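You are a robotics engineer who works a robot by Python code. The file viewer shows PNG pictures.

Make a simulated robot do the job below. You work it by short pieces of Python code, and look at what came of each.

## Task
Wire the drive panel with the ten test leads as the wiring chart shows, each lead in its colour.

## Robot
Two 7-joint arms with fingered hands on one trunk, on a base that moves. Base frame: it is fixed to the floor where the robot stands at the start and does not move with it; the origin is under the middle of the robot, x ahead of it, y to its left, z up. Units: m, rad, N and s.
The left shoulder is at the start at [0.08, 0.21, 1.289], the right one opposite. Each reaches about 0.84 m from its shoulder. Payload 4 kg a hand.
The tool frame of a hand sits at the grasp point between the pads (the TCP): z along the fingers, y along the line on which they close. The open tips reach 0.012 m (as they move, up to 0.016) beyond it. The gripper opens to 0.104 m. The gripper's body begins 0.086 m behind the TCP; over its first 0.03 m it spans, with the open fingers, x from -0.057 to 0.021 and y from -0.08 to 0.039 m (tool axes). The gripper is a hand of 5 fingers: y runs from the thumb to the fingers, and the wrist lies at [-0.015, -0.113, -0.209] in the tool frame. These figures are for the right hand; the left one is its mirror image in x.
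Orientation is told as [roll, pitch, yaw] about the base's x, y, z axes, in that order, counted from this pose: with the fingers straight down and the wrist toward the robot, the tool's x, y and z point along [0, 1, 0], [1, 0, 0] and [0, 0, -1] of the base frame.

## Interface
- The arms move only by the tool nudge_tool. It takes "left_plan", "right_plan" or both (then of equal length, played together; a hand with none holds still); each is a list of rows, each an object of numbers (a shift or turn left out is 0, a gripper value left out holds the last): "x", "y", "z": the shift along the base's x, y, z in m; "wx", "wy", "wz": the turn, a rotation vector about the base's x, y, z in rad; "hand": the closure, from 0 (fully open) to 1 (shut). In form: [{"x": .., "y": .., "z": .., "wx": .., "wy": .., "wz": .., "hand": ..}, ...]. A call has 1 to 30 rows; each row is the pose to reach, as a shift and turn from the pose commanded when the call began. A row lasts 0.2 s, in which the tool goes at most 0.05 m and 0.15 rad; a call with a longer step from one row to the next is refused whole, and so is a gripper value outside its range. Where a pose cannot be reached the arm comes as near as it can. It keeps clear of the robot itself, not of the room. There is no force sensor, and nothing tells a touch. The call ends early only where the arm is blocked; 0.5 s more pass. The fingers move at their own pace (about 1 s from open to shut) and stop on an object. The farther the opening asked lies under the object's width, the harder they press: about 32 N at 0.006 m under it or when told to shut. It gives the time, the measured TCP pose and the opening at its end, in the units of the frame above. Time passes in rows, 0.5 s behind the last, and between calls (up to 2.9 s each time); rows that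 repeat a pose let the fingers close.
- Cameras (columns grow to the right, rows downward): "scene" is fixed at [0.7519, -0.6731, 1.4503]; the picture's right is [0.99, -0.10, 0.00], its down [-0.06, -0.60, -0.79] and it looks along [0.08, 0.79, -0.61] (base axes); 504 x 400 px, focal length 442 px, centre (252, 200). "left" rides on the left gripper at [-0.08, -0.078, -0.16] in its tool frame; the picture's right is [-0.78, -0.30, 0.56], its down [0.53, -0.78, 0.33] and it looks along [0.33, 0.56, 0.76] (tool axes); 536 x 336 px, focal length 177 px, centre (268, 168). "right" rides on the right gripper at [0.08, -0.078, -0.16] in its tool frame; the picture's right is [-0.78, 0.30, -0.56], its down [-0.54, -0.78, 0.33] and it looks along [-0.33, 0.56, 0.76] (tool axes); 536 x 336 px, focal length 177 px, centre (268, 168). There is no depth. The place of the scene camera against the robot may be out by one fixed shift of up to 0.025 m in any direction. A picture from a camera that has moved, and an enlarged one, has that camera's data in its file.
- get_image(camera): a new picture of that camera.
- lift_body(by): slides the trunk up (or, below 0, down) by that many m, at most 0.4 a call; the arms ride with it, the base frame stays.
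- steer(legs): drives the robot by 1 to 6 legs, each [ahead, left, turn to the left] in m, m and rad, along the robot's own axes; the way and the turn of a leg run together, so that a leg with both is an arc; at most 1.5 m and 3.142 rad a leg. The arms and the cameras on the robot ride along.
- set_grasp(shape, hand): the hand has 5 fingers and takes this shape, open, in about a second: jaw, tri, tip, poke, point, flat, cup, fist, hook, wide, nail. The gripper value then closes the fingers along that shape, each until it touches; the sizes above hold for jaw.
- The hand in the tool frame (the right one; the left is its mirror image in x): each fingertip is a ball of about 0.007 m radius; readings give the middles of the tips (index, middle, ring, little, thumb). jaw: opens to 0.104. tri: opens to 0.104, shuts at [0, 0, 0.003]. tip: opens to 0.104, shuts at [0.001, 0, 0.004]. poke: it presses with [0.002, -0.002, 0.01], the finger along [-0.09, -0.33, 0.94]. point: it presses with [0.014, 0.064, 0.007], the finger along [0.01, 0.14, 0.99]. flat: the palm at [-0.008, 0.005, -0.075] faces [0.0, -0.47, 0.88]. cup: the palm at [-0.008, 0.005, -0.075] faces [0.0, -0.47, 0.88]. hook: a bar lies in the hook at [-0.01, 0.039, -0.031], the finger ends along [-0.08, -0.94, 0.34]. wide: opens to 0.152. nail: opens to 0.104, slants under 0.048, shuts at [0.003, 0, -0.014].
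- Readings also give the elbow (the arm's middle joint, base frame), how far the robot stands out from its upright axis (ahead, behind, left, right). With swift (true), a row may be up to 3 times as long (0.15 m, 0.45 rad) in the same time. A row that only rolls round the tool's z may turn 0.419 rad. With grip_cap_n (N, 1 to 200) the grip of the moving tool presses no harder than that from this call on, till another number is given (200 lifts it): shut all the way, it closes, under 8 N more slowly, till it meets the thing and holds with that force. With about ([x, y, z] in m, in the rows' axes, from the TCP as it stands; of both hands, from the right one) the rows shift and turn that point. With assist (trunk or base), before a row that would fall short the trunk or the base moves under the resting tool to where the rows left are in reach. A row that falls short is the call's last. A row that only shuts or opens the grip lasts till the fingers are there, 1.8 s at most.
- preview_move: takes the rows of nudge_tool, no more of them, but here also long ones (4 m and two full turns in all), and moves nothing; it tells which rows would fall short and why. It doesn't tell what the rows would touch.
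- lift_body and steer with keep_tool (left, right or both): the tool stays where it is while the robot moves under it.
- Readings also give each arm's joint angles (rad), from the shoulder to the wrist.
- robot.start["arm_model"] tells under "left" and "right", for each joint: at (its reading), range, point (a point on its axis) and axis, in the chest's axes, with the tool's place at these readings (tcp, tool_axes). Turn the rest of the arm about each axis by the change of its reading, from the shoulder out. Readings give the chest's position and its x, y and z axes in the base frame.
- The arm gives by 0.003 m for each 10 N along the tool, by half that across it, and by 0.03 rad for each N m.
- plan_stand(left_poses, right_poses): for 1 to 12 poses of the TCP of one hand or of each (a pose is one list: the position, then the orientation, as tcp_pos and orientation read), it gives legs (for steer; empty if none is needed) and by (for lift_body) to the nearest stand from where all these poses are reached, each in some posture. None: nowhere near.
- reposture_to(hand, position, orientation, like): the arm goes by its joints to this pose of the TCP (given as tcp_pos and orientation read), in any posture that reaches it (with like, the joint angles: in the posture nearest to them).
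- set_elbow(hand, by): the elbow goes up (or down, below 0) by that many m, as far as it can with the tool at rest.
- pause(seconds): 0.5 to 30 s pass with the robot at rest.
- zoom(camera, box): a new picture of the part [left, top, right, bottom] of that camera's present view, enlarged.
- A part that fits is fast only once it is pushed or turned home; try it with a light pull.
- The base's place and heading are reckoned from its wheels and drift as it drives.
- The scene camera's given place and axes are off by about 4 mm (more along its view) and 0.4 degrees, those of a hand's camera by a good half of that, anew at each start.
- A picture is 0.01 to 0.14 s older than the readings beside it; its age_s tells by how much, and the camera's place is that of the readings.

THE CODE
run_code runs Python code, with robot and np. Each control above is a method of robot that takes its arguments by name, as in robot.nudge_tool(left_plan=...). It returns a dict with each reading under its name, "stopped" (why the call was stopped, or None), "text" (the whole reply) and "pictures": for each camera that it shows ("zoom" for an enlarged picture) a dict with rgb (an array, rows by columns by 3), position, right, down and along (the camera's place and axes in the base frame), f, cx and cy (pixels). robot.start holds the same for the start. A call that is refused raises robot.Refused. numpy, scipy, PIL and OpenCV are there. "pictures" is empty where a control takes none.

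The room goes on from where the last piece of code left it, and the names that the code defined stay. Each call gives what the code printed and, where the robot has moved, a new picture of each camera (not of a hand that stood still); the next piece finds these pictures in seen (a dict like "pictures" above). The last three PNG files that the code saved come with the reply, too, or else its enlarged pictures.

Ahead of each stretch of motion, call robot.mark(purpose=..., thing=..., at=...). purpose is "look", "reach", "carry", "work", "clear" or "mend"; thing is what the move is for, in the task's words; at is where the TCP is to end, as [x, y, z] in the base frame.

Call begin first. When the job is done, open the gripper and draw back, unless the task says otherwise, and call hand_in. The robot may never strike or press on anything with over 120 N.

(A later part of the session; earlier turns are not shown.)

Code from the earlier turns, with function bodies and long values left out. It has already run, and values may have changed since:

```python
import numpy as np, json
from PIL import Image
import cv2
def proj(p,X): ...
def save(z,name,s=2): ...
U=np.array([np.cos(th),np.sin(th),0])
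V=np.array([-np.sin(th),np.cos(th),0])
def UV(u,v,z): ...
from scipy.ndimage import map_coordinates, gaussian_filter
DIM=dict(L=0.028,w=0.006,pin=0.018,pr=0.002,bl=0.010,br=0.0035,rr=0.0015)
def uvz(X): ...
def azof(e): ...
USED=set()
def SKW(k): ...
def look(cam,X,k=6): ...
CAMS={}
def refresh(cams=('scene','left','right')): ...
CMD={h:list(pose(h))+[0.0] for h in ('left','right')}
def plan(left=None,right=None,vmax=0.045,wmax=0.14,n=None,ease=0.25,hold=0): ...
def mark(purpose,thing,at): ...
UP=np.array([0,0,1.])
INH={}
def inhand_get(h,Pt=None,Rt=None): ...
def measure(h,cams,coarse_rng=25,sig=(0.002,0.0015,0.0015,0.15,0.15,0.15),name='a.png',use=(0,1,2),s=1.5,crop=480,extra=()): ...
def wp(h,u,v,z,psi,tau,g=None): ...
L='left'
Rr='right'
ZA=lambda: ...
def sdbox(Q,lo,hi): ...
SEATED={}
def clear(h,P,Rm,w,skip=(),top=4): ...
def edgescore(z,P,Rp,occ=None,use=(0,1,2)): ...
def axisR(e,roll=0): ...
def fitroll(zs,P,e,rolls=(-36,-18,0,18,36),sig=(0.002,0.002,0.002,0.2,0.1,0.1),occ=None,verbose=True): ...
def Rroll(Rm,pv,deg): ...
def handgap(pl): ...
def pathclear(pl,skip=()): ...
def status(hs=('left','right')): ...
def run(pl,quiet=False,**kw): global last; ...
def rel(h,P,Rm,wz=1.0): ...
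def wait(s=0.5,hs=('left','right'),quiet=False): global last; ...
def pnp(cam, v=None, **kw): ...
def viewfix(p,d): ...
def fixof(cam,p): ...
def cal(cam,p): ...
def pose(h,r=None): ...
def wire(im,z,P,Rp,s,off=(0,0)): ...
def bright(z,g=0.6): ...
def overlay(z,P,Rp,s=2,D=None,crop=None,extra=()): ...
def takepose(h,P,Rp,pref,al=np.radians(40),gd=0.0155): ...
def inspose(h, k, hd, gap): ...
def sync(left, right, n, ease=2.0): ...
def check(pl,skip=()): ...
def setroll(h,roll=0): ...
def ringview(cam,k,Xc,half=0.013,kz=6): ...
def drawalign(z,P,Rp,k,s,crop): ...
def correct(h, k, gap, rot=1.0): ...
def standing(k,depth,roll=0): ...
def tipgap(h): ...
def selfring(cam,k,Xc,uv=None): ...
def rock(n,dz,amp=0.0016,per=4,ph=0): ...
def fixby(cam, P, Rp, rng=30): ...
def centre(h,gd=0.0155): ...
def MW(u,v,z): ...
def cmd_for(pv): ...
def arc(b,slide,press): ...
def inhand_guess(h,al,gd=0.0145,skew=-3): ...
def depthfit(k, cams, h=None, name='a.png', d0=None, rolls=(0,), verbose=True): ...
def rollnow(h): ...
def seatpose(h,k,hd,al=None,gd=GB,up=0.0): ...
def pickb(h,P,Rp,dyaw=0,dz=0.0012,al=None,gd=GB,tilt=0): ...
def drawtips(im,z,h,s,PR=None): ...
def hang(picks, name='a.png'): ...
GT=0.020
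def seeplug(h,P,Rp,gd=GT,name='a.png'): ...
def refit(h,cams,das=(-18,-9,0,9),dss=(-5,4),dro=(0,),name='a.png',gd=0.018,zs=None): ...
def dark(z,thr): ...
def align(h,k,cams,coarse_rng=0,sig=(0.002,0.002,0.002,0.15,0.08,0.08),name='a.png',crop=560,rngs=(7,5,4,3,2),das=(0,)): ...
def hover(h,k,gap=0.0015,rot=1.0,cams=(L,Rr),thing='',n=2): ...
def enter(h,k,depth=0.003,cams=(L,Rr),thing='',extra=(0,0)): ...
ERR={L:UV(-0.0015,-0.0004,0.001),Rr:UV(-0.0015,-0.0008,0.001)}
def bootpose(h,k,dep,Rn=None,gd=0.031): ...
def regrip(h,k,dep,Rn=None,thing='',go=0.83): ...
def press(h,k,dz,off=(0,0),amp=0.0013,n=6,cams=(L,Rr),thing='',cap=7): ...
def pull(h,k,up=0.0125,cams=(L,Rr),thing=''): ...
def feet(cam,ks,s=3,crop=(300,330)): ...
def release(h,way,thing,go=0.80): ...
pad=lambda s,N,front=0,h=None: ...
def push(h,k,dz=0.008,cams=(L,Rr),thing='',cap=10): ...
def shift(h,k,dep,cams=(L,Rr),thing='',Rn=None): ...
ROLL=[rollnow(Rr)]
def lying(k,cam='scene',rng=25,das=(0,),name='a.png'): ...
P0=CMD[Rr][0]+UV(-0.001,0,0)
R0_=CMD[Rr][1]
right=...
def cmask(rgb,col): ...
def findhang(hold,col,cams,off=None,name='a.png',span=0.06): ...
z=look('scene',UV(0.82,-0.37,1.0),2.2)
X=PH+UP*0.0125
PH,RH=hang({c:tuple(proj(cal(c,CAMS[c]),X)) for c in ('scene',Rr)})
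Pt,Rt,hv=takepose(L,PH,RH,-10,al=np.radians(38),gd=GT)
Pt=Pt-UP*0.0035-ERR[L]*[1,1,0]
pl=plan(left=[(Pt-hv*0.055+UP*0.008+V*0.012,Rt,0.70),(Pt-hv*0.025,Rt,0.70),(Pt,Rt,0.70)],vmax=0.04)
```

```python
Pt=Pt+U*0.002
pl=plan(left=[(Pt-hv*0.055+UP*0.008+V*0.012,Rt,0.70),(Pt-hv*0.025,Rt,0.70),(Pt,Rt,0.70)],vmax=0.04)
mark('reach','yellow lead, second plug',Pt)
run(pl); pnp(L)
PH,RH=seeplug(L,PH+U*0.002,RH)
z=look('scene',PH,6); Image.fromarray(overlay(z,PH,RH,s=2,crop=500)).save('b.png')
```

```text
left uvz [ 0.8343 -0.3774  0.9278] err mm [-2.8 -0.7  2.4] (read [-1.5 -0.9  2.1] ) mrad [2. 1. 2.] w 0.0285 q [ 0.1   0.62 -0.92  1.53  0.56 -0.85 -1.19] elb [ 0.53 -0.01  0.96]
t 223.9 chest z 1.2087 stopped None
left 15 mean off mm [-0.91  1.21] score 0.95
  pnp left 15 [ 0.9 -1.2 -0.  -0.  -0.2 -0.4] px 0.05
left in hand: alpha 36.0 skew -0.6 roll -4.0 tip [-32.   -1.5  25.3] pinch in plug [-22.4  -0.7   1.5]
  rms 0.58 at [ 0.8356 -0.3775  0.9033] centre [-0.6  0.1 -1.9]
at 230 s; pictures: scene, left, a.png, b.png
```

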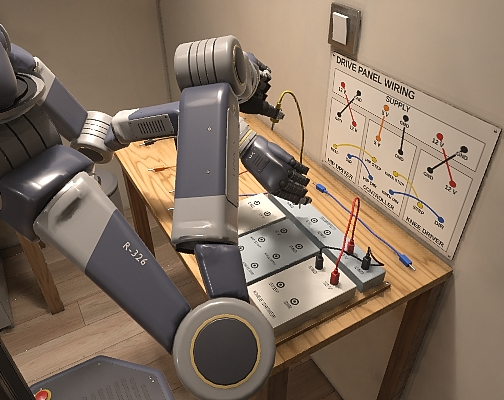

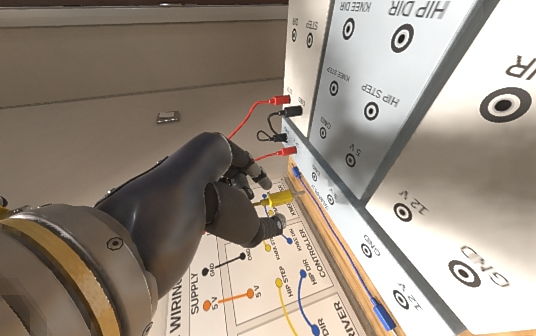

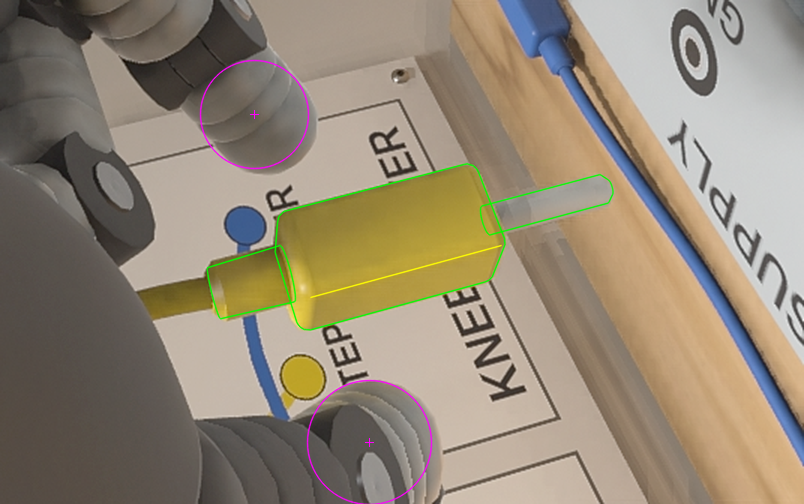

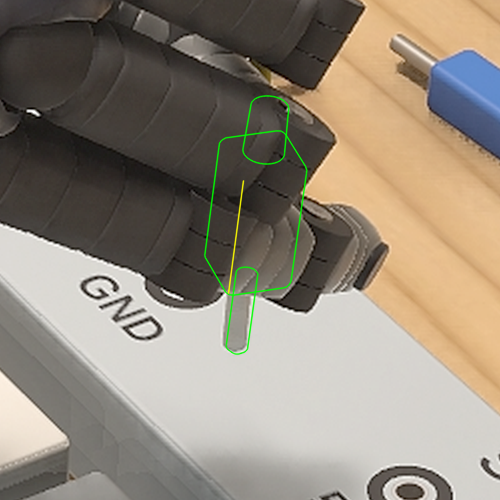

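```python
def take(h,thing,d=None):
    d=centre(h,GT) if d is None else d; Pn=CMD[h][0]+d; Rn=CMD[h][1]; mark('reach',thing,Pn)
    run({h:[(Pn,Rn,0.80)]+[(Pn,Rn,1.0)]*4},grip_cap_n=7); print(tipgap(h))
    inhand_guess(h,37,0.020,-4); INH[h]=(INH[h][0]+[0,-0.0015,0],INH[h][1]); measure(h,[h],coarse_rng=20,s=2,crop=500,sig=(0.001,0.001,0.001,0.15,0.1,0.1))
take(L,'yellow lead, second plug',UV(-0.0008,0,-0.0022))
Pi,Ri=inspose(L,'CKS',-20,0.005); Pi=Pi-ERR[L]
left=[(UV(0.80,-0.39,0.92),Ri),(Pi+UV(0.012,0.008,0.014),Ri),(Pi,Ri)]
right=[wp(Rr,0.755,-0.47,1.07,90,53),wp(Rr,0.725,-0.545,0.975,88,53),wp(Rr,0.72,-0.555,0.93,86,53)]
pl=sync(left,right,12); check(pl)
```

```text
left uvz [ 0.8357 -0.378   0.9253] err mm [-0.6 -1.3  2.1] (read [-0.5 -1.6  0.9] ) mrad [ 0. -1.  2.] w 0.0049 q [ 0.1   0.62 -0.92  1.52  0.56 -0.84 -1.19] elb [ 0.53 -0.01  0.96]
t 232.5 chest z 1.2087 stopped None
(22.9, [-0.0005, 0.0107, 0.0059], [-0.0004, -0.012, 0.0028], 0.0049)
left in hand: alpha 36.3 skew -3.9 roll -4.7 tip [-30.3  -3.5  23.4] pinch in plug [-19.2   0.3  -2.4]
  rms 0.69 pin dir [-0.0225  0.0781 -0.9967] tip [ 0.8358 -0.3743  0.887 ]
left min margin 0.97 max err 0.0 max dq 0.07
right min margin 0.31 max err 0.0 max dq 0.16
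hand gap 0.052
left tightest ((30.6, 'blocks', 'thumb tip'), 11)
right tightest ((76.7, 'blocks', 'thumb tip'), 11)
tcp dist [0.201 0.187 0.175 0.164 0.151 0.137]
left max step 0.014 0.048
right max step 0.03 0.017
['every row is in reach']
at 233 s; pictures: scene, left, a.png
```

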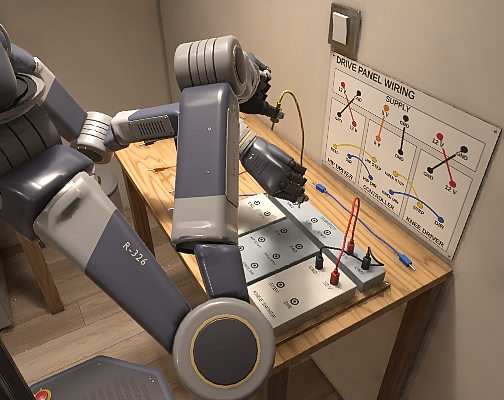

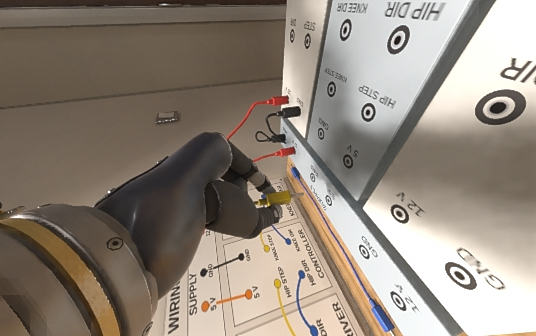

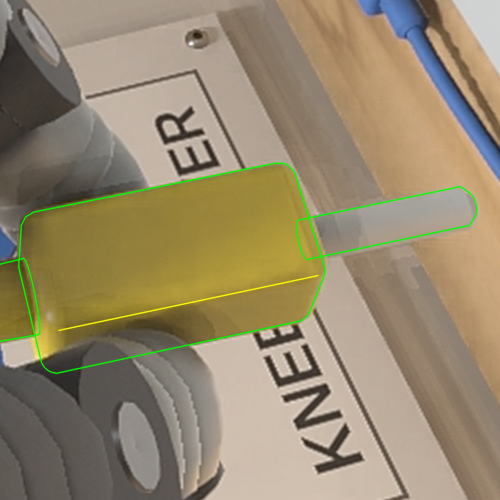

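```python
mark('carry','yellow lead plug to KNEE STEP of controller',Pi)
run(pl,grip_cap_n=7)
pnp(L); pnp(Rr); print(tipgap(L),tipgap(Rr))
zs=align(L,'CKS',[L,Rr],coarse_rng=25,das=(-7,0,7))
z=look('scene',SKW('CKS')+UP*0.04,2.2); save(z,'b.png',1.5)
```

```text
left uvz [ 0.7455 -0.4291  0.8871] err mm [-1.5  1.1  2.6] (read [-0.4  0.3  2.1] ) mrad [3. 1. 3.] w 0.0049 q [ 0.1   0.4  -1.02  1.59  0.57 -0.7  -1.34] elb [ 0.48 -0.02  0.93]
right uvz [ 0.7173 -0.5552  0.9305] err mm [-2.7 -0.2  0.5] (read [ 0.8 -0.6 -0.5] ) mrad [2. 2. 5.] w 0.006 q [ 1.84  0.2  -1.13  1.97  1.22 -1.59 -2.18] elb [ 0.34 -0.51  0.91]
t 235.6 chest z 1.2086 stopped None
left 11 mean off mm [1.87 1.25] score 0.93
  pnp left 11 [-0.  -1.8 -0.7  0.7  0.2 -0.1] px 0.02
right 13 mean off mm [-1.26 -0.31] score 0.91
  pnp right 13 [ 0.9 -0.3  0.1  0.7 -0.3 -0.9] px 0.03
(22.9, [-0.0005, 0.0107, 0.0059], [-0.0004, -0.012, 0.0028], 0.0049) (23.9, [0.0012, 0.012, 0.0036], [0.0008, -0.0119, 0.0032], 0.006)
  rings [('left', 0.83, 0.0), ('right', 0.81, 0.09)]
left in hand: alpha 36.5 skew -4.1 roll -3.7 tip [-30.7  -3.9  22.6] pinch in plug [-19.    0.5  -3.4]
  score [0.68 0.69] tip-socket mm [-1.5  0.7  6.1] tilt deg [0.2 0.4]
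at 236 s; pictures: scene, right, left, a.png, b.png
```

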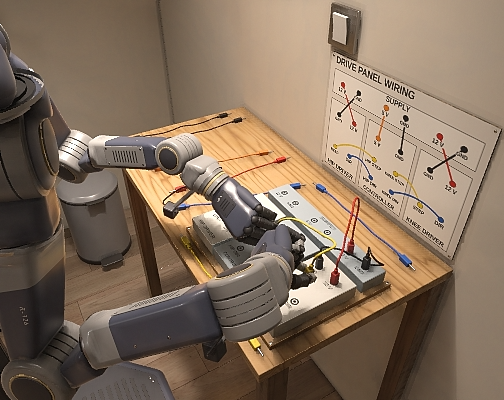

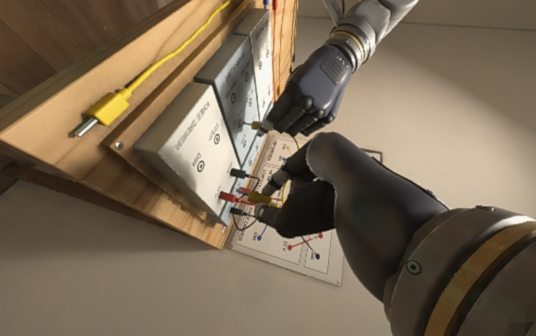

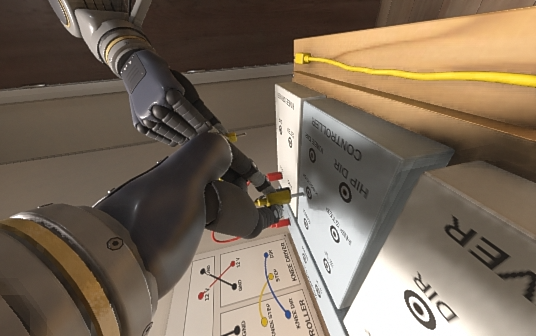

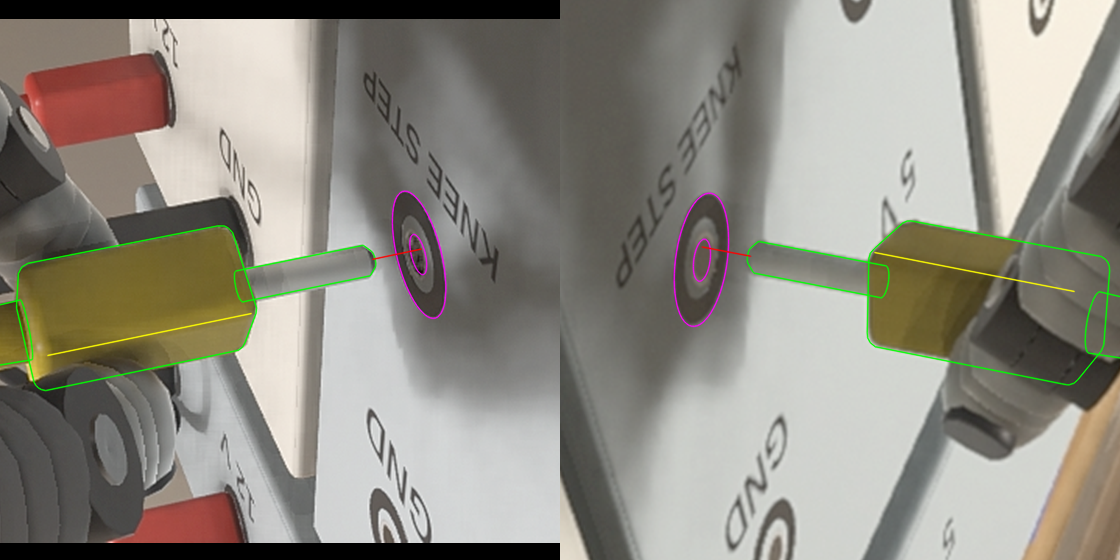

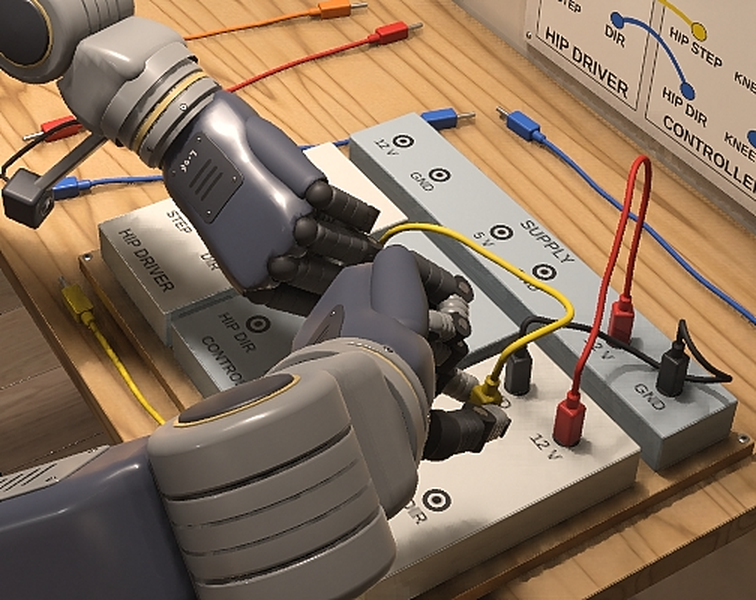

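```python
TH='yellow lead plug into KNEE STEP of controller'
zs=hover(L,'CKS',thing=TH)
```

```text
left 10 mean off mm [-0.46  2.55] score 0.93
  pnp left 9 [-0.1 -2.6  0.2  1.8  0.4 -0.2] px 0.03
right 13 mean off mm [-1.08 -0.32] score 0.91
  pnp right 12 [ 0.7 -0.4  0.2  0.7 -0.2 -1.1] px 0.02
left uvz [ 0.746  -0.4308  0.8817] err mm [-2.6 -0.2  1.8] (read [-1.3  2.   1. ] ) mrad [3. 3. 3.] w 0.0049 q [ 0.11  0.4  -1.03  1.58  0.59 -0.68 -1.36] elb [ 0.47 -0.02  0.93]
t 236.6 chest z 1.2085 stopped None
  rings [('left', 0.73, 0.0), ('right', 0.75, 0.13)]
left in hand: alpha 36.5 skew -4.0 roll -3.7 tip [-30.7  -3.9  22.5] pinch in plug [-18.9   0.5  -3.4]
  score [0.62 0.61] tip-socket mm [-0.5  0.3  1.5] tilt deg [-0.1 -0.1]
at 237 s; pictures: scene, left, a.png
```

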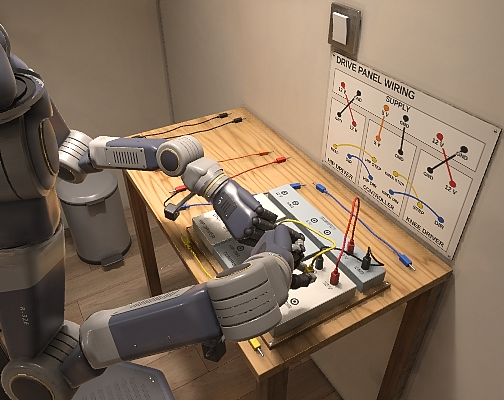

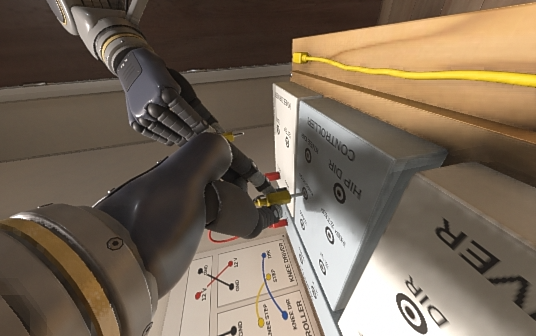

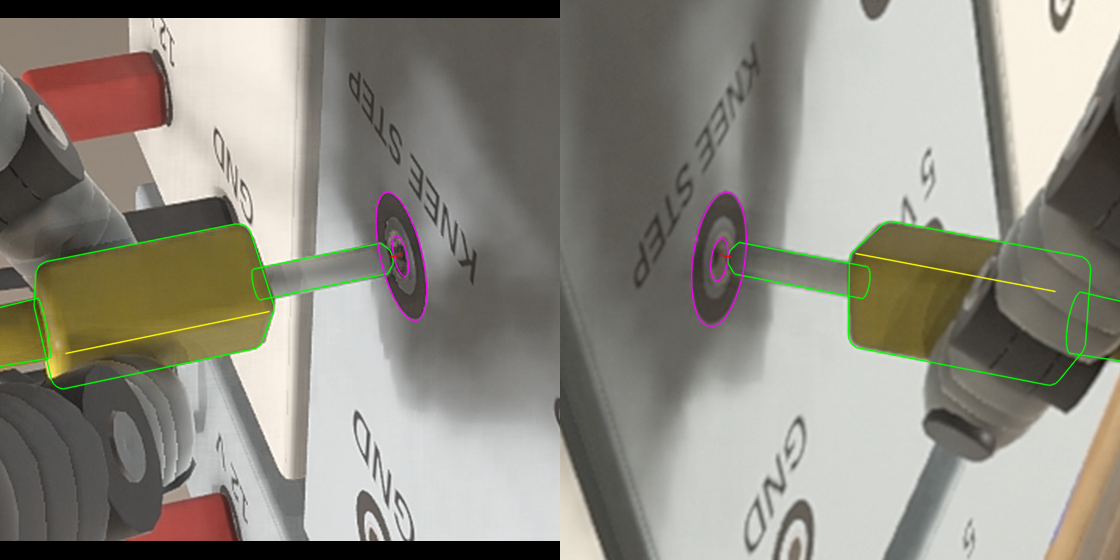

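```python
def tipoff(h,k):
    P,Rp=inhand_get(h); return 1000*uvz(P+Rp[:,0]*DIM['pin']-SKW(k))
def start(h,k,thing,cams=(L,Rr)):
    enter(h,k,0.0035,cams=cams,thing=thing); t=tipoff(h,k)
    if t[2]<-1.8 and np.hypot(t[0],t[1])<0.9:
        ERR[h]=(ERR[h]+pose(h)[0]-CMD[h][0])/2
        d=push(h,k,cams=cams,thing=thing); ROLL[0]=rollnow(h); return d
    print('NOT ENTERED'); return None
dep=start(L,'CKS',TH); print(dep,uvz(ERR[L]))
```

```text
left 9 mean off mm [2.16 1.21] score 0.9
  pnp left 8 [ 0.6 -2.3 -1.   1.1 -0.3 -0.2] px 0.03
right 13 mean off mm [-1.1  -0.37] score 0.91
  pnp right 12 [ 0.8 -0.3  0.1  0.8 -0.2 -0.9] px 0.03
left uvz [ 0.7459 -0.4313  0.877 ] err mm [-3.2 -0.4  2.1] (read [-1.2  1.3  2.2] ) mrad [3. 3. 4.] w 0.0049 q [ 0.11  0.4  -1.03  1.57  0.6  -0.66 -1.37] elb [ 0.48 -0.02  0.93]
t 237.5 chest z 1.209 stopped None
  rings [('left', 0.74, 0.0), ('right', 0.75, 0.09)]
left in hand: alpha 37.0 skew -5.0 roll -4.9 tip [-30.1  -4.4  22.6] pinch in plug [-18.6   0.4  -3.4]
  score [0.53 0.54] tip-socket mm [-0.   0.2 -2.9] tilt deg [0.7 0.6]
left uvz [ 0.7479 -0.4297  0.8709] err mm [-1.5  0.9  4. ] (read [ 0.2 -0.1  1.8] ) mrad [-2. -3. -3.] w 0.0052 q [ 0.12  0.39 -1.04  1.54  0.63 -0.63 -1.4 ] elb [ 0.48 -0.02  0.93]
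t 238.5 chest z 1.2091 stopped None
left 6 mean off mm [1.35 2.13] score 0.89
  pnp left 4 [ 0.  -2.6 -0.5  0.4  0.4 -1.1] px 0.02
right 10 mean off mm [-1.09 -0.15] score 0.92
  pnp right 10 [ 0.8 -0.4  0.1  0.7 -0.1 -1.1] px 0.02
  rings [('left', 0.69, 0.0), ('right', 0.72, 0.09)]
left in hand: alpha 35.1 skew -6.3 roll -7.4 tip [-30.7  -4.7  21.2] pinch in plug [-17.7   0.1  -3. ]
  score [0.48 0.42] tip-socket mm [-0.1 -0.  -9.1] tilt deg [-0.4  2.1]
(21.9, [-0.0032, 0.0102, 0.0049], [0.0005, -0.0113, 0.0034], 0.0052)
0.009114998607630122 [-0.0023 -0.0004  0.0015]
at 239 s; pictures: scene, left, a.png
```

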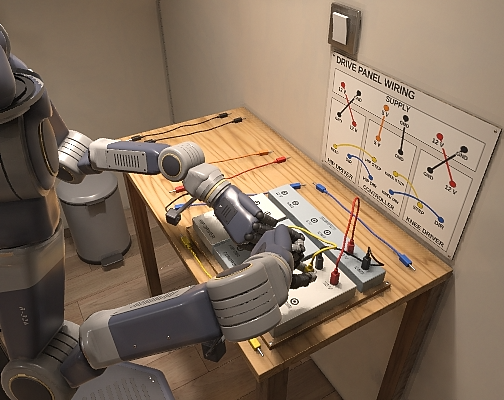

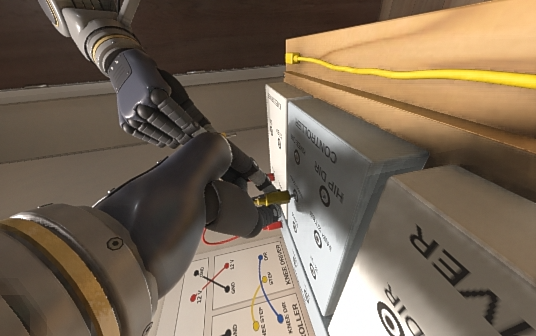

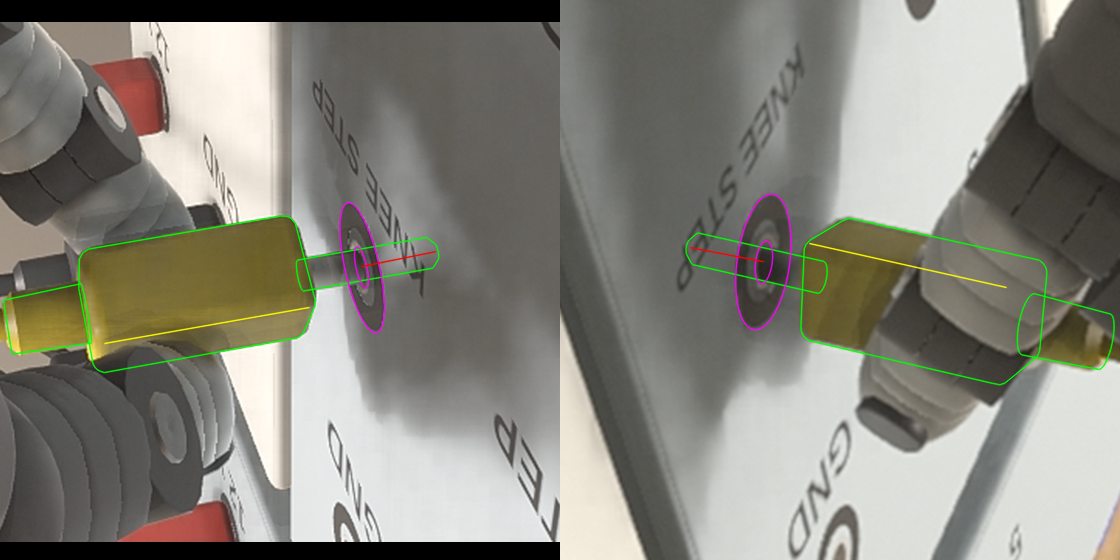

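```python
def seat(h,k,dep,thing,cams=(L,Rr),Rn=None):
    d=shift(h,k,dep,cams=cams,thing=thing,Rn=Rn); P,Rp=inhand_get(h); c=centre(h,0.031); Rt=CMD[h][1]; y=Rt[:,1]*[1,1,0]; y/=np.linalg.norm(y); hv=np.cross(UP,y)
    gap=tipgap(h)[0]; print('  boot grip: gap',gap,'fore/aft mm',round(1000*c@hv,1),'up mm',round(1000*c[2],1))
    if not (15<gap<20.5 and abs(c@hv)<0.0025 and d>0.006): print('CHECK THE GRIP'); return None
    o=Rp[:,0]*[1,1,0]*0.035-y*0.0009; o=uvz(o)
    return press(h,k,0.0159-d+0.0108+max(-c[2],-0.001)*0.5,off=o[:2],n=7,cams=cams,thing=thing)
dep=seat(L,'CKS',dep,TH)
```

```text
left uvz [ 0.7442 -0.4271  0.8851] err mm [-1.6  3.2  3. ] (read [0.4 2.7 1.8] ) mrad [ 0. -1. -2.] w 0.0 q [ 0.12  0.39 -1.03  1.59  0.6  -0.68 -1.37] elb [ 0.48 -0.02  0.93]
t 241.6 chest z 1.209 stopped None
left 10 mean off mm [2.21 2.4 ] score 0.92
  pnp left 9 [-0.  -2.9 -0.7 -0.8  1.5 -0.9] px 0.02
right 13 mean off mm [-1.13 -0.35] score 0.91
  pnp right 12 [ 0.7 -0.4  0.1  0.9 -0.1 -1.1] px 0.02
(18.0, [-0.0005, 0.0065, 0.0057], [0.0005, -0.0115, 0.0049], 0.0)
  depth mm 9.2 lateral [0.4 0.5] tilt [-1.5 -1.1] face az 63 score 0.51
left in hand: alpha 35.4 skew -2.8 roll -6.5 tip [-39.3  -5.1  33.1] pinch in plug [-31.9  -0.2   0.1]
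  boot grip: gap 18.0 fore/aft mm 2.0 up mm -1.6
left uvz [ 0.7432 -0.4298  0.875 ] err mm [-2.   0.3 11.2] (read [-1.3  1.3 10.2] ) mrad [ -6. -16.  -2.] w 0.0 q [ 0.13  0.37 -1.04  1.57  0.62 -0.63 -1.41] elb [ 0.47 -0.02  0.93]
t 243.1 chest z 1.2077 stopped None
left 6 mean off mm [1.35 1.78] score 0.9
  pnp left 5 [-0.8 -1.8 -0.1 -1.6 -0.1 -0.1] px 0.03
right 10 mean off mm [-1.24  0.95] score 0.92
  pnp right 9 [ 0.8 -1.   0.3 -1.7  0.4 -2.7] px 0.03
  depth mm 16.0 lateral [ 0.2 -0. ] tilt [-0.4  0.1] face az 57 score 0.53
left in hand: alpha 35.1 skew -4.8 roll -13.1 tip [-36.9  -6.8  31.5] pinch in plug [-30.5  -1.    0.3]
(17.2, [-0.0005, 0.0065, 0.0057], [0.003, -0.0103, 0.004], 0.0)
at 243 s; pictures: scene, left, a.png
```

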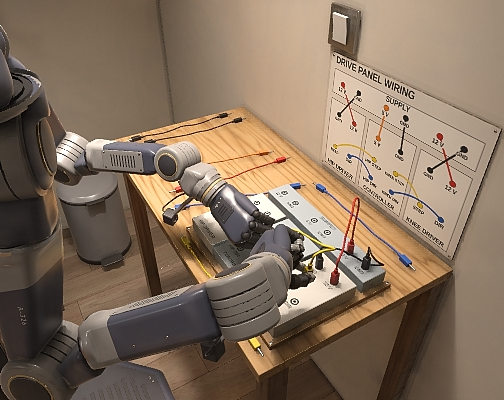

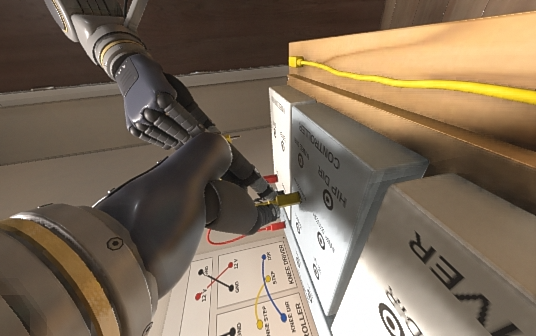

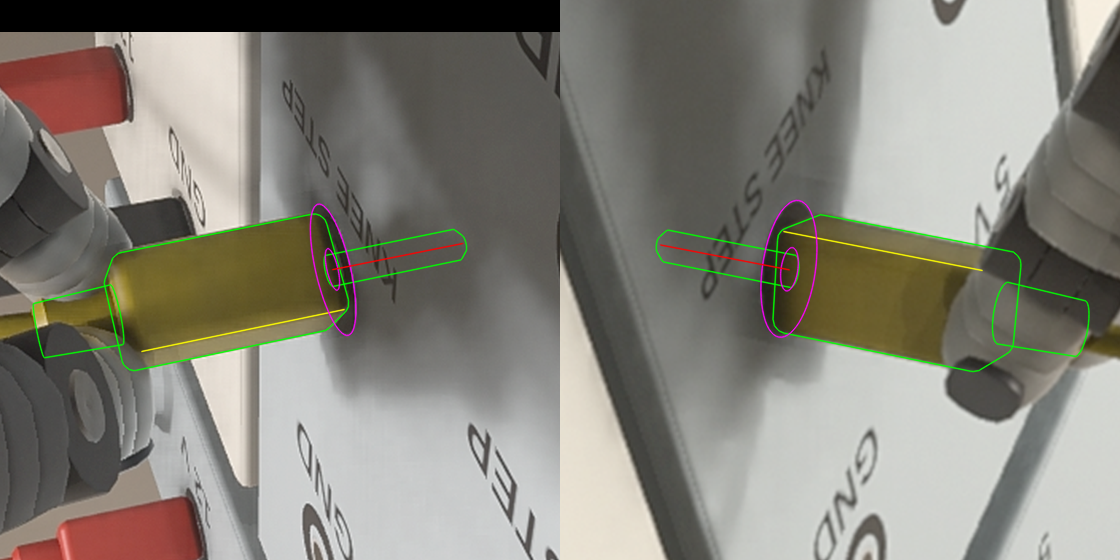

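```python
def tug(h,k,col,thing,cams=(L,Rr)):
    up=float(np.clip((pose(h)[0]-CMD[h][0])[2]+0.0025,0.007,0.015)); d=pull(h,k,up,cams=cams,thing=thing)
    if d>0.0154: SEATED[k]=col; USED.add(k)
    return d
dep=tug(L,'CKS','yellow','yellow plug in KNEE STEP')
inhand_guess(Rr,32,0.017,1); INH[Rr]=(INH[Rr][0]+[-0.0015,0.001,0.002],INH[Rr][1]); refit(Rr,[Rr,L],das=(-12,-4,4,12),dss=(-4,3),name='b.png'); print(tipgap(Rr))
```

```text
left uvz [ 0.7434 -0.4302  0.8788] err mm [-1.8 -0.1  1.5] (read [-1.7  0.9  1. ] ) mrad [-1.  4. -2.] w 0.0 q [ 0.12  0.39 -1.03  1.58  0.6  -0.67 -1.38] elb [ 0.47 -0.02  0.93]
t 244.0 chest z 1.2088 stopped None
left 8 mean off mm [3.24 0.35] score 0.91
  pnp left 8 [-0.7 -1.4 -1.   1.3 -0.1 -0.6] px 0.02
right 9 mean off mm [-3.22 -3.53] score 0.88
  pnp right 6 [ 1.5 -1.6  2.1  0.4 -0.1 -0.9] px 0.02
  depth mm 15.8 lateral [0.2 0.4] tilt [-1.2 -1.4] face az 56 score 0.48
left in hand: alpha 36.0 skew -2.6 roll -13.5 tip [-39.   -6.5  33.5] pinch in plug [-32.3  -0.8  -1.3]
(17.2, [-0.0017, 0.0047, 0.004], [0.0006, -0.0123, 0.0036], 0.0)
  scores [0.54, 0.53, 0.44, 0.39, 0.37, 0.32, 0.3, 0.24]
right in hand: alpha 27.3 skew 2.0 roll 4.6 tip [29.5  0.8 23. ] pinch in plug [-17.7   0.   -3.6]
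(23.3, [0.0006, 0.0109, 0.0051], [0.0012, -0.0123, 0.0035], 0.0073)
at 244 s; pictures: scene, left, a.png, b.png
```

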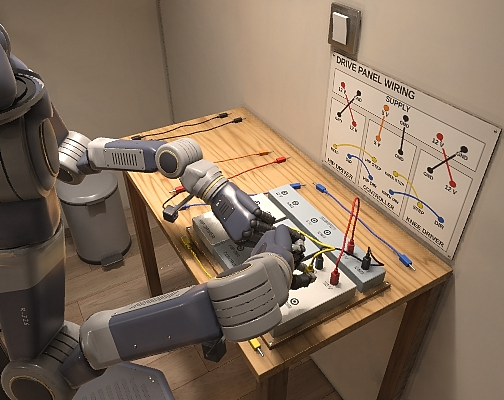

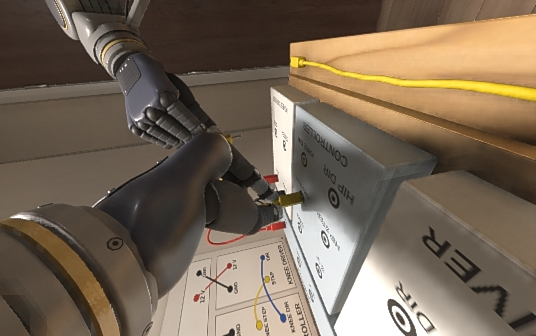

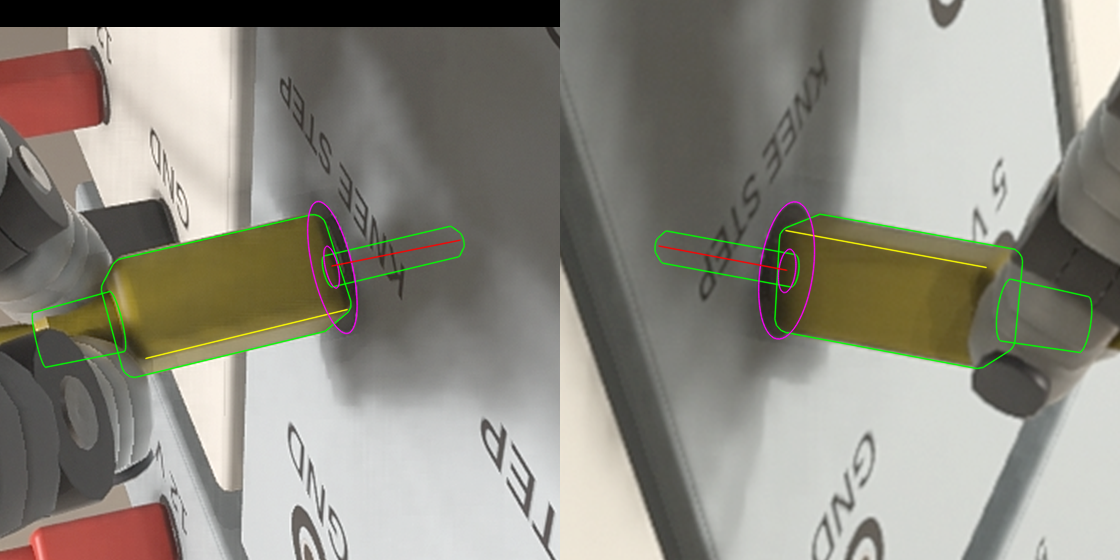

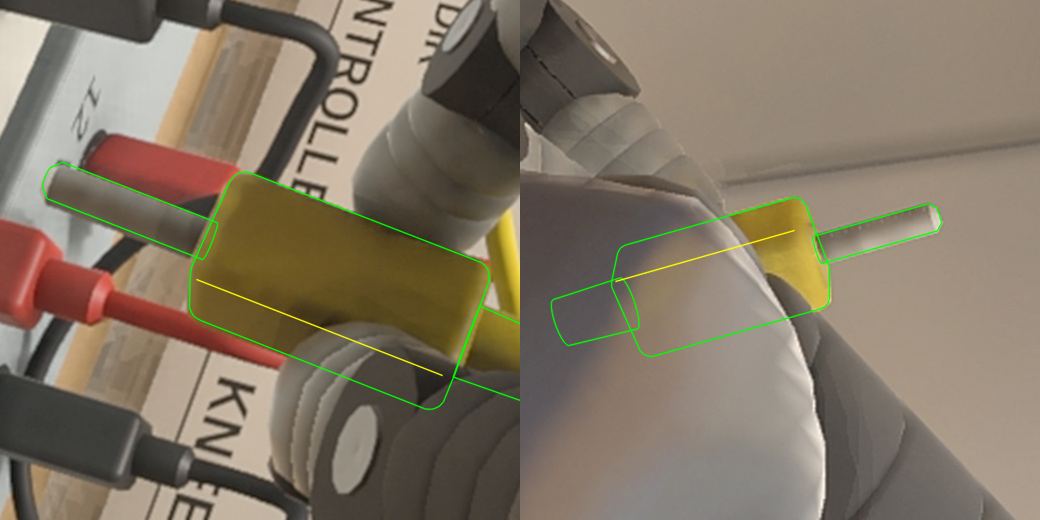

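```python
def handover(hr,way,h,k,hd,via,lag=5,gap=0.005):
    seqA=release(hr,way,''); Pi,Ri=inspose(h,k,hd,gap); Pi=Pi-ERR[h]
    seqB=plan(**{h:[(Pi+d,Ri) for d in via]+[(Pi,Ri)]},vmax=0.025)[h]
    N=max(len(seqA),len(seqB)+lag); return {hr:pad(seqA,N,0,hr),h:pad(seqB,N,N-len(seqB),h)},Pi
pl,Pi=handover(L,[wp(L,0.705,-0.39,0.925,-113,53,0.76),wp(L,0.70,-0.345,0.935,-115,53,0.76)],Rr,'KS',0,[UV(0,-0.02,0.014)],lag=3); check(pl,skip=('CKS',))
print(clear(Rr,Pi-UP*0.014,pl[Rr][-1][1],0.018))
```

```text
left min margin 0.6 max err 0.0 max dq 0.14
right min margin 0.27 max err 0.0 max dq 0.2
hand gap 0.055
left tightest ((23.0, 'blocks', 'thumb tip'), 0)
right tightest ((30.7, 'blocks', 'index tip'), 7)
tcp dist [0.138 0.137 0.144 0.162]
left max step 0.031 0.052
right max step 0.02 0.068
['every row is in reach']
[(16.7, 'blocks', 'index tip'), (16.9, 'blocks', 'thumb tip'), (20.3, 'blocks', 'index mid'), (24.5, 'blocks', 'thumb prox')]
at 244 s; pictures: scene
```

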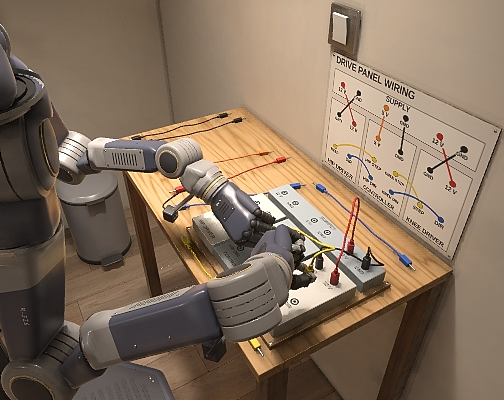

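```python
TH='yellow lead plug into STEP of knee driver'
mark('carry',TH,Pi)
run(pl,grip_cap_n=7); pnp(L); pnp(Rr); print(tipgap(Rr))
zs=align(Rr,'KS',[Rr,L],coarse_rng=25,das=(-7,0,7))
z=look('scene',SKW('KS')+UV(0.04,0.03,0.03),2.2); save(z,'b.png',1.5)
```

```text
left uvz [ 0.6976 -0.3428  0.9367] err mm [-2.4  2.2  1.7] (read [-2.  -0.5  1.1] ) mrad [-2. -3. -3.] w 0.0235 q [ 0.45  0.2  -1.05  1.98  0.7  -1.11 -1.65] elb [ 0.41 -0.01  0.91]
right uvz [ 0.7068 -0.4896  0.8833] err mm [-3.6  2.2  0.5] (read [-1.3  1.5  0.4] ) mrad [2. 4. 4.] w 0.0057 q [ 1.65 -0.33 -0.74  1.98  0.96 -1.72 -2.75] elb [ 0.37 -0.36  0.93]
t 246.8 chest z 1.2092 stopped None
left 15 mean off mm [-1.49  2.59] score 0.95
  pnp left 14 [ 0.4 -2.4  0.2  0.5 -2.  -0.2] px 0.02
right 1 mean off mm [-2.7  0.4] score 0.94
  pnp right 1 [ 1.  -1.5  0.5 -0.2 -0.2 -0. ] px 0.01
(23.2, [0.0006, 0.0109, 0.0051], [-0.0003, -0.0122, 0.0032], 0.0057)
  rings [('right', 0.77, 0.14), ('left', 0.81, 0.08)]
right in hand: alpha 31.1 skew -1.6 roll 4.5 tip [27.7 -1.4 26.1] pinch in plug [-18.6   0.1  -4.5]
  score [0.7  0.72] tip-socket mm [2.7 0.4 5.2] tilt deg [ 3.7 -3.5]
at 247 s; pictures: scene, right, left, a.png, b.png
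```

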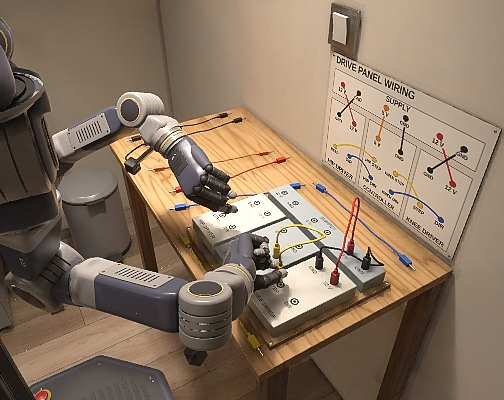

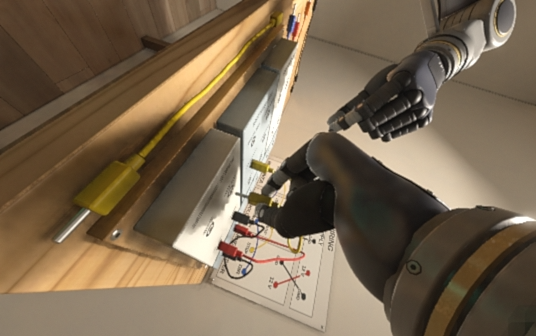

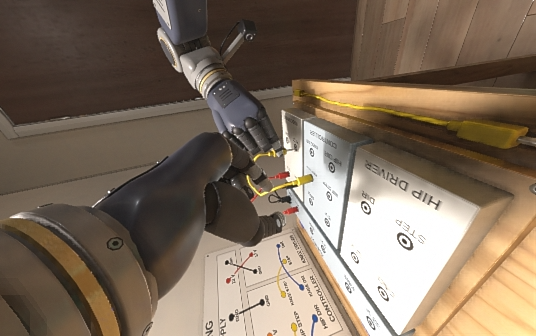

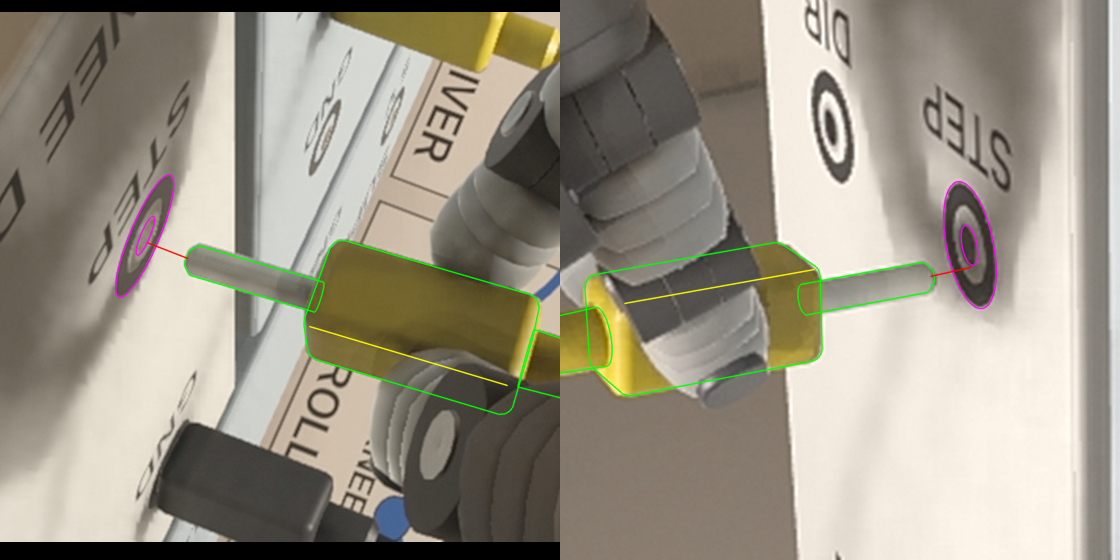

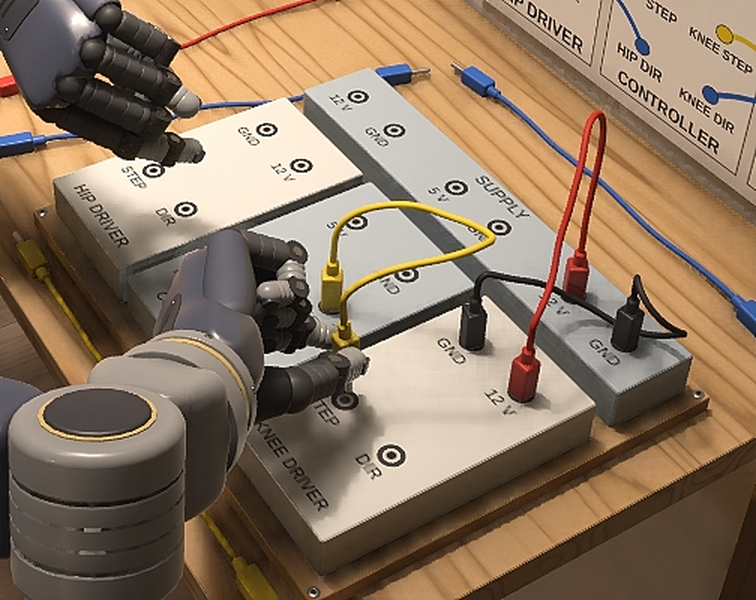

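```python
zs=hover(Rr,'KS',thing=TH)
```

```text
left 15 mean off mm [-1.57  2.72] score 0.94
  pnp left 14 [ 0.4 -2.5  0.2  0.3 -2.  -0.4] px 0.03
right 1 mean off mm [-3.6 -0.8] score 0.92
  pnp right 1 [ 0.9 -1.   0.8 -0.3 -0.3  0. ] px 0.01
right uvz [ 0.7076 -0.4949  0.8803] err mm [-2.4 -0.5  0.5] (read [-0.1  0.2  0. ] ) mrad [ 2. -0.  4.] w 0.0057 q [ 1.58 -0.25 -0.72  1.95  1.01 -1.7  -2.62] elb [ 0.36 -0.38  0.93]
t 247.7 chest z 1.2088 stopped None
  rings [('right', 0.71, 0.08), ('left', 0.73, 0.07)]
right in hand: alpha 31.5 skew -1.8 roll 5.5 tip [27.4 -1.5 25.9] pinch in plug [-18.3   0.2  -4.3]
  score [0.69 0.62] tip-socket mm [ 0.9 -1.   1.4] tilt deg [ 0.5 -0.3]
at 248 s; pictures: scene, right, a.png
```

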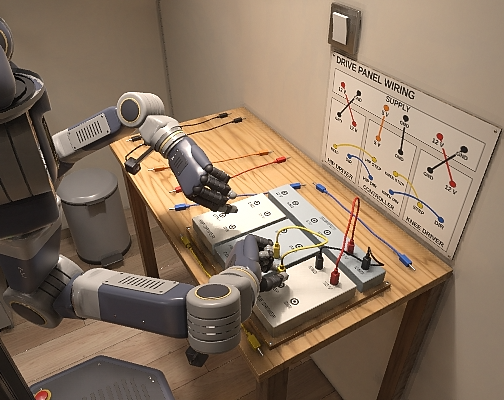

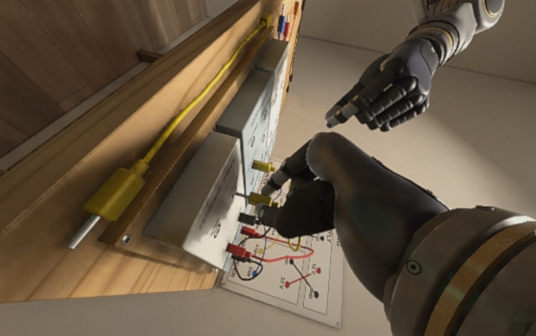

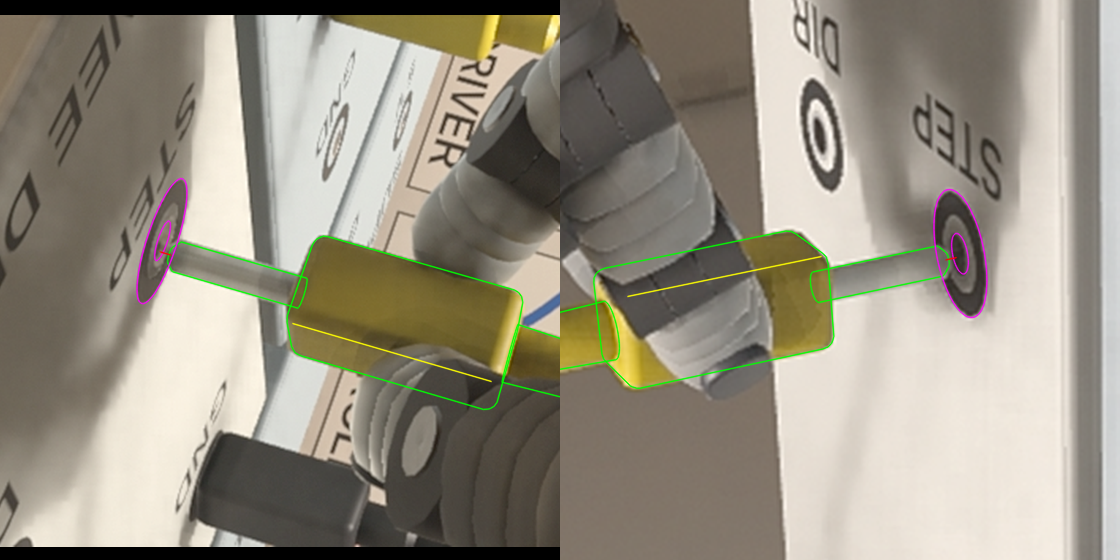

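```python
dep=start(Rr,'KS',TH); print(dep,uvz(ERR[Rr]))
```

```text
left 14 mean off mm [-1.74  2.66] score 0.96
  pnp left 14 [ 0.4 -2.4  0.3  0.3 -2.1 -0.5] px 0.02
  pnp right 0 [0. 0. 0. 0. 0. 0.] px None
right uvz [ 0.7058 -0.4929  0.8753] err mm [-3.3  0.5  0.4] (read [-0.5 -0.6  0. ] ) mrad [ 1. -3.  3.] w 0.0068 q [ 1.53 -0.25 -0.67  1.94  1.02 -1.69 -2.64] elb [ 0.36 -0.38  0.92]
t 248.5 chest z 1.2088 stopped None
  rings [('right', 0.64, 2.2), ('left', 0.69, 0.14)]
right in hand: alpha 31.7 skew -0.4 roll 6.0 tip [26.2 -2.5 26.3] pinch in plug [-17.5   2.3  -5.8]
  score [0.62 0.57] tip-socket mm [ 0.1 -0.2 -2.8] tilt deg [0.9 1. ]
right uvz [ 0.7056 -0.4921  0.8686] err mm [-4.   0.7  1.7] (read [-0.5  0.2  0.3] ) mrad [ 2. -4.  2.] w 0.0079 q [ 1.52 -0.26 -0.66  1.92  1.02 -1.68 -2.66] elb [ 0.35 -0.38  0.92]
t 249.9 chest z 1.2088 stopped None
left 14 mean off mm [-1.61  2.61] score 0.95
  pnp left 13 [ 0.4 -2.4  0.2  0.3 -2.1 -0.2] px 0.03
  pnp right 0 [0. 0. 0. 0. 0. 0.] px None
  rings [('right', 0.6, nan), ('left', 0.65, 0.14)]
right in hand: alpha 33.4 skew -2.3 roll 5.4 tip [26.1 -1.4 25.4] pinch in plug [-17.2   0.5  -4.2]
  score [0.51 0.32] tip-socket mm [-0.7  1.7 -8.8] tilt deg [ 2.7 -0.9]
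(21.9, [0.0015, 0.0109, 0.0038], [-0.0005, -0.0109, 0.003], 0.0079)
0.00882156958177474 [-0.0029 -0.0008  0.0007]
at 250 s; pictures: scene, right, a.png
```

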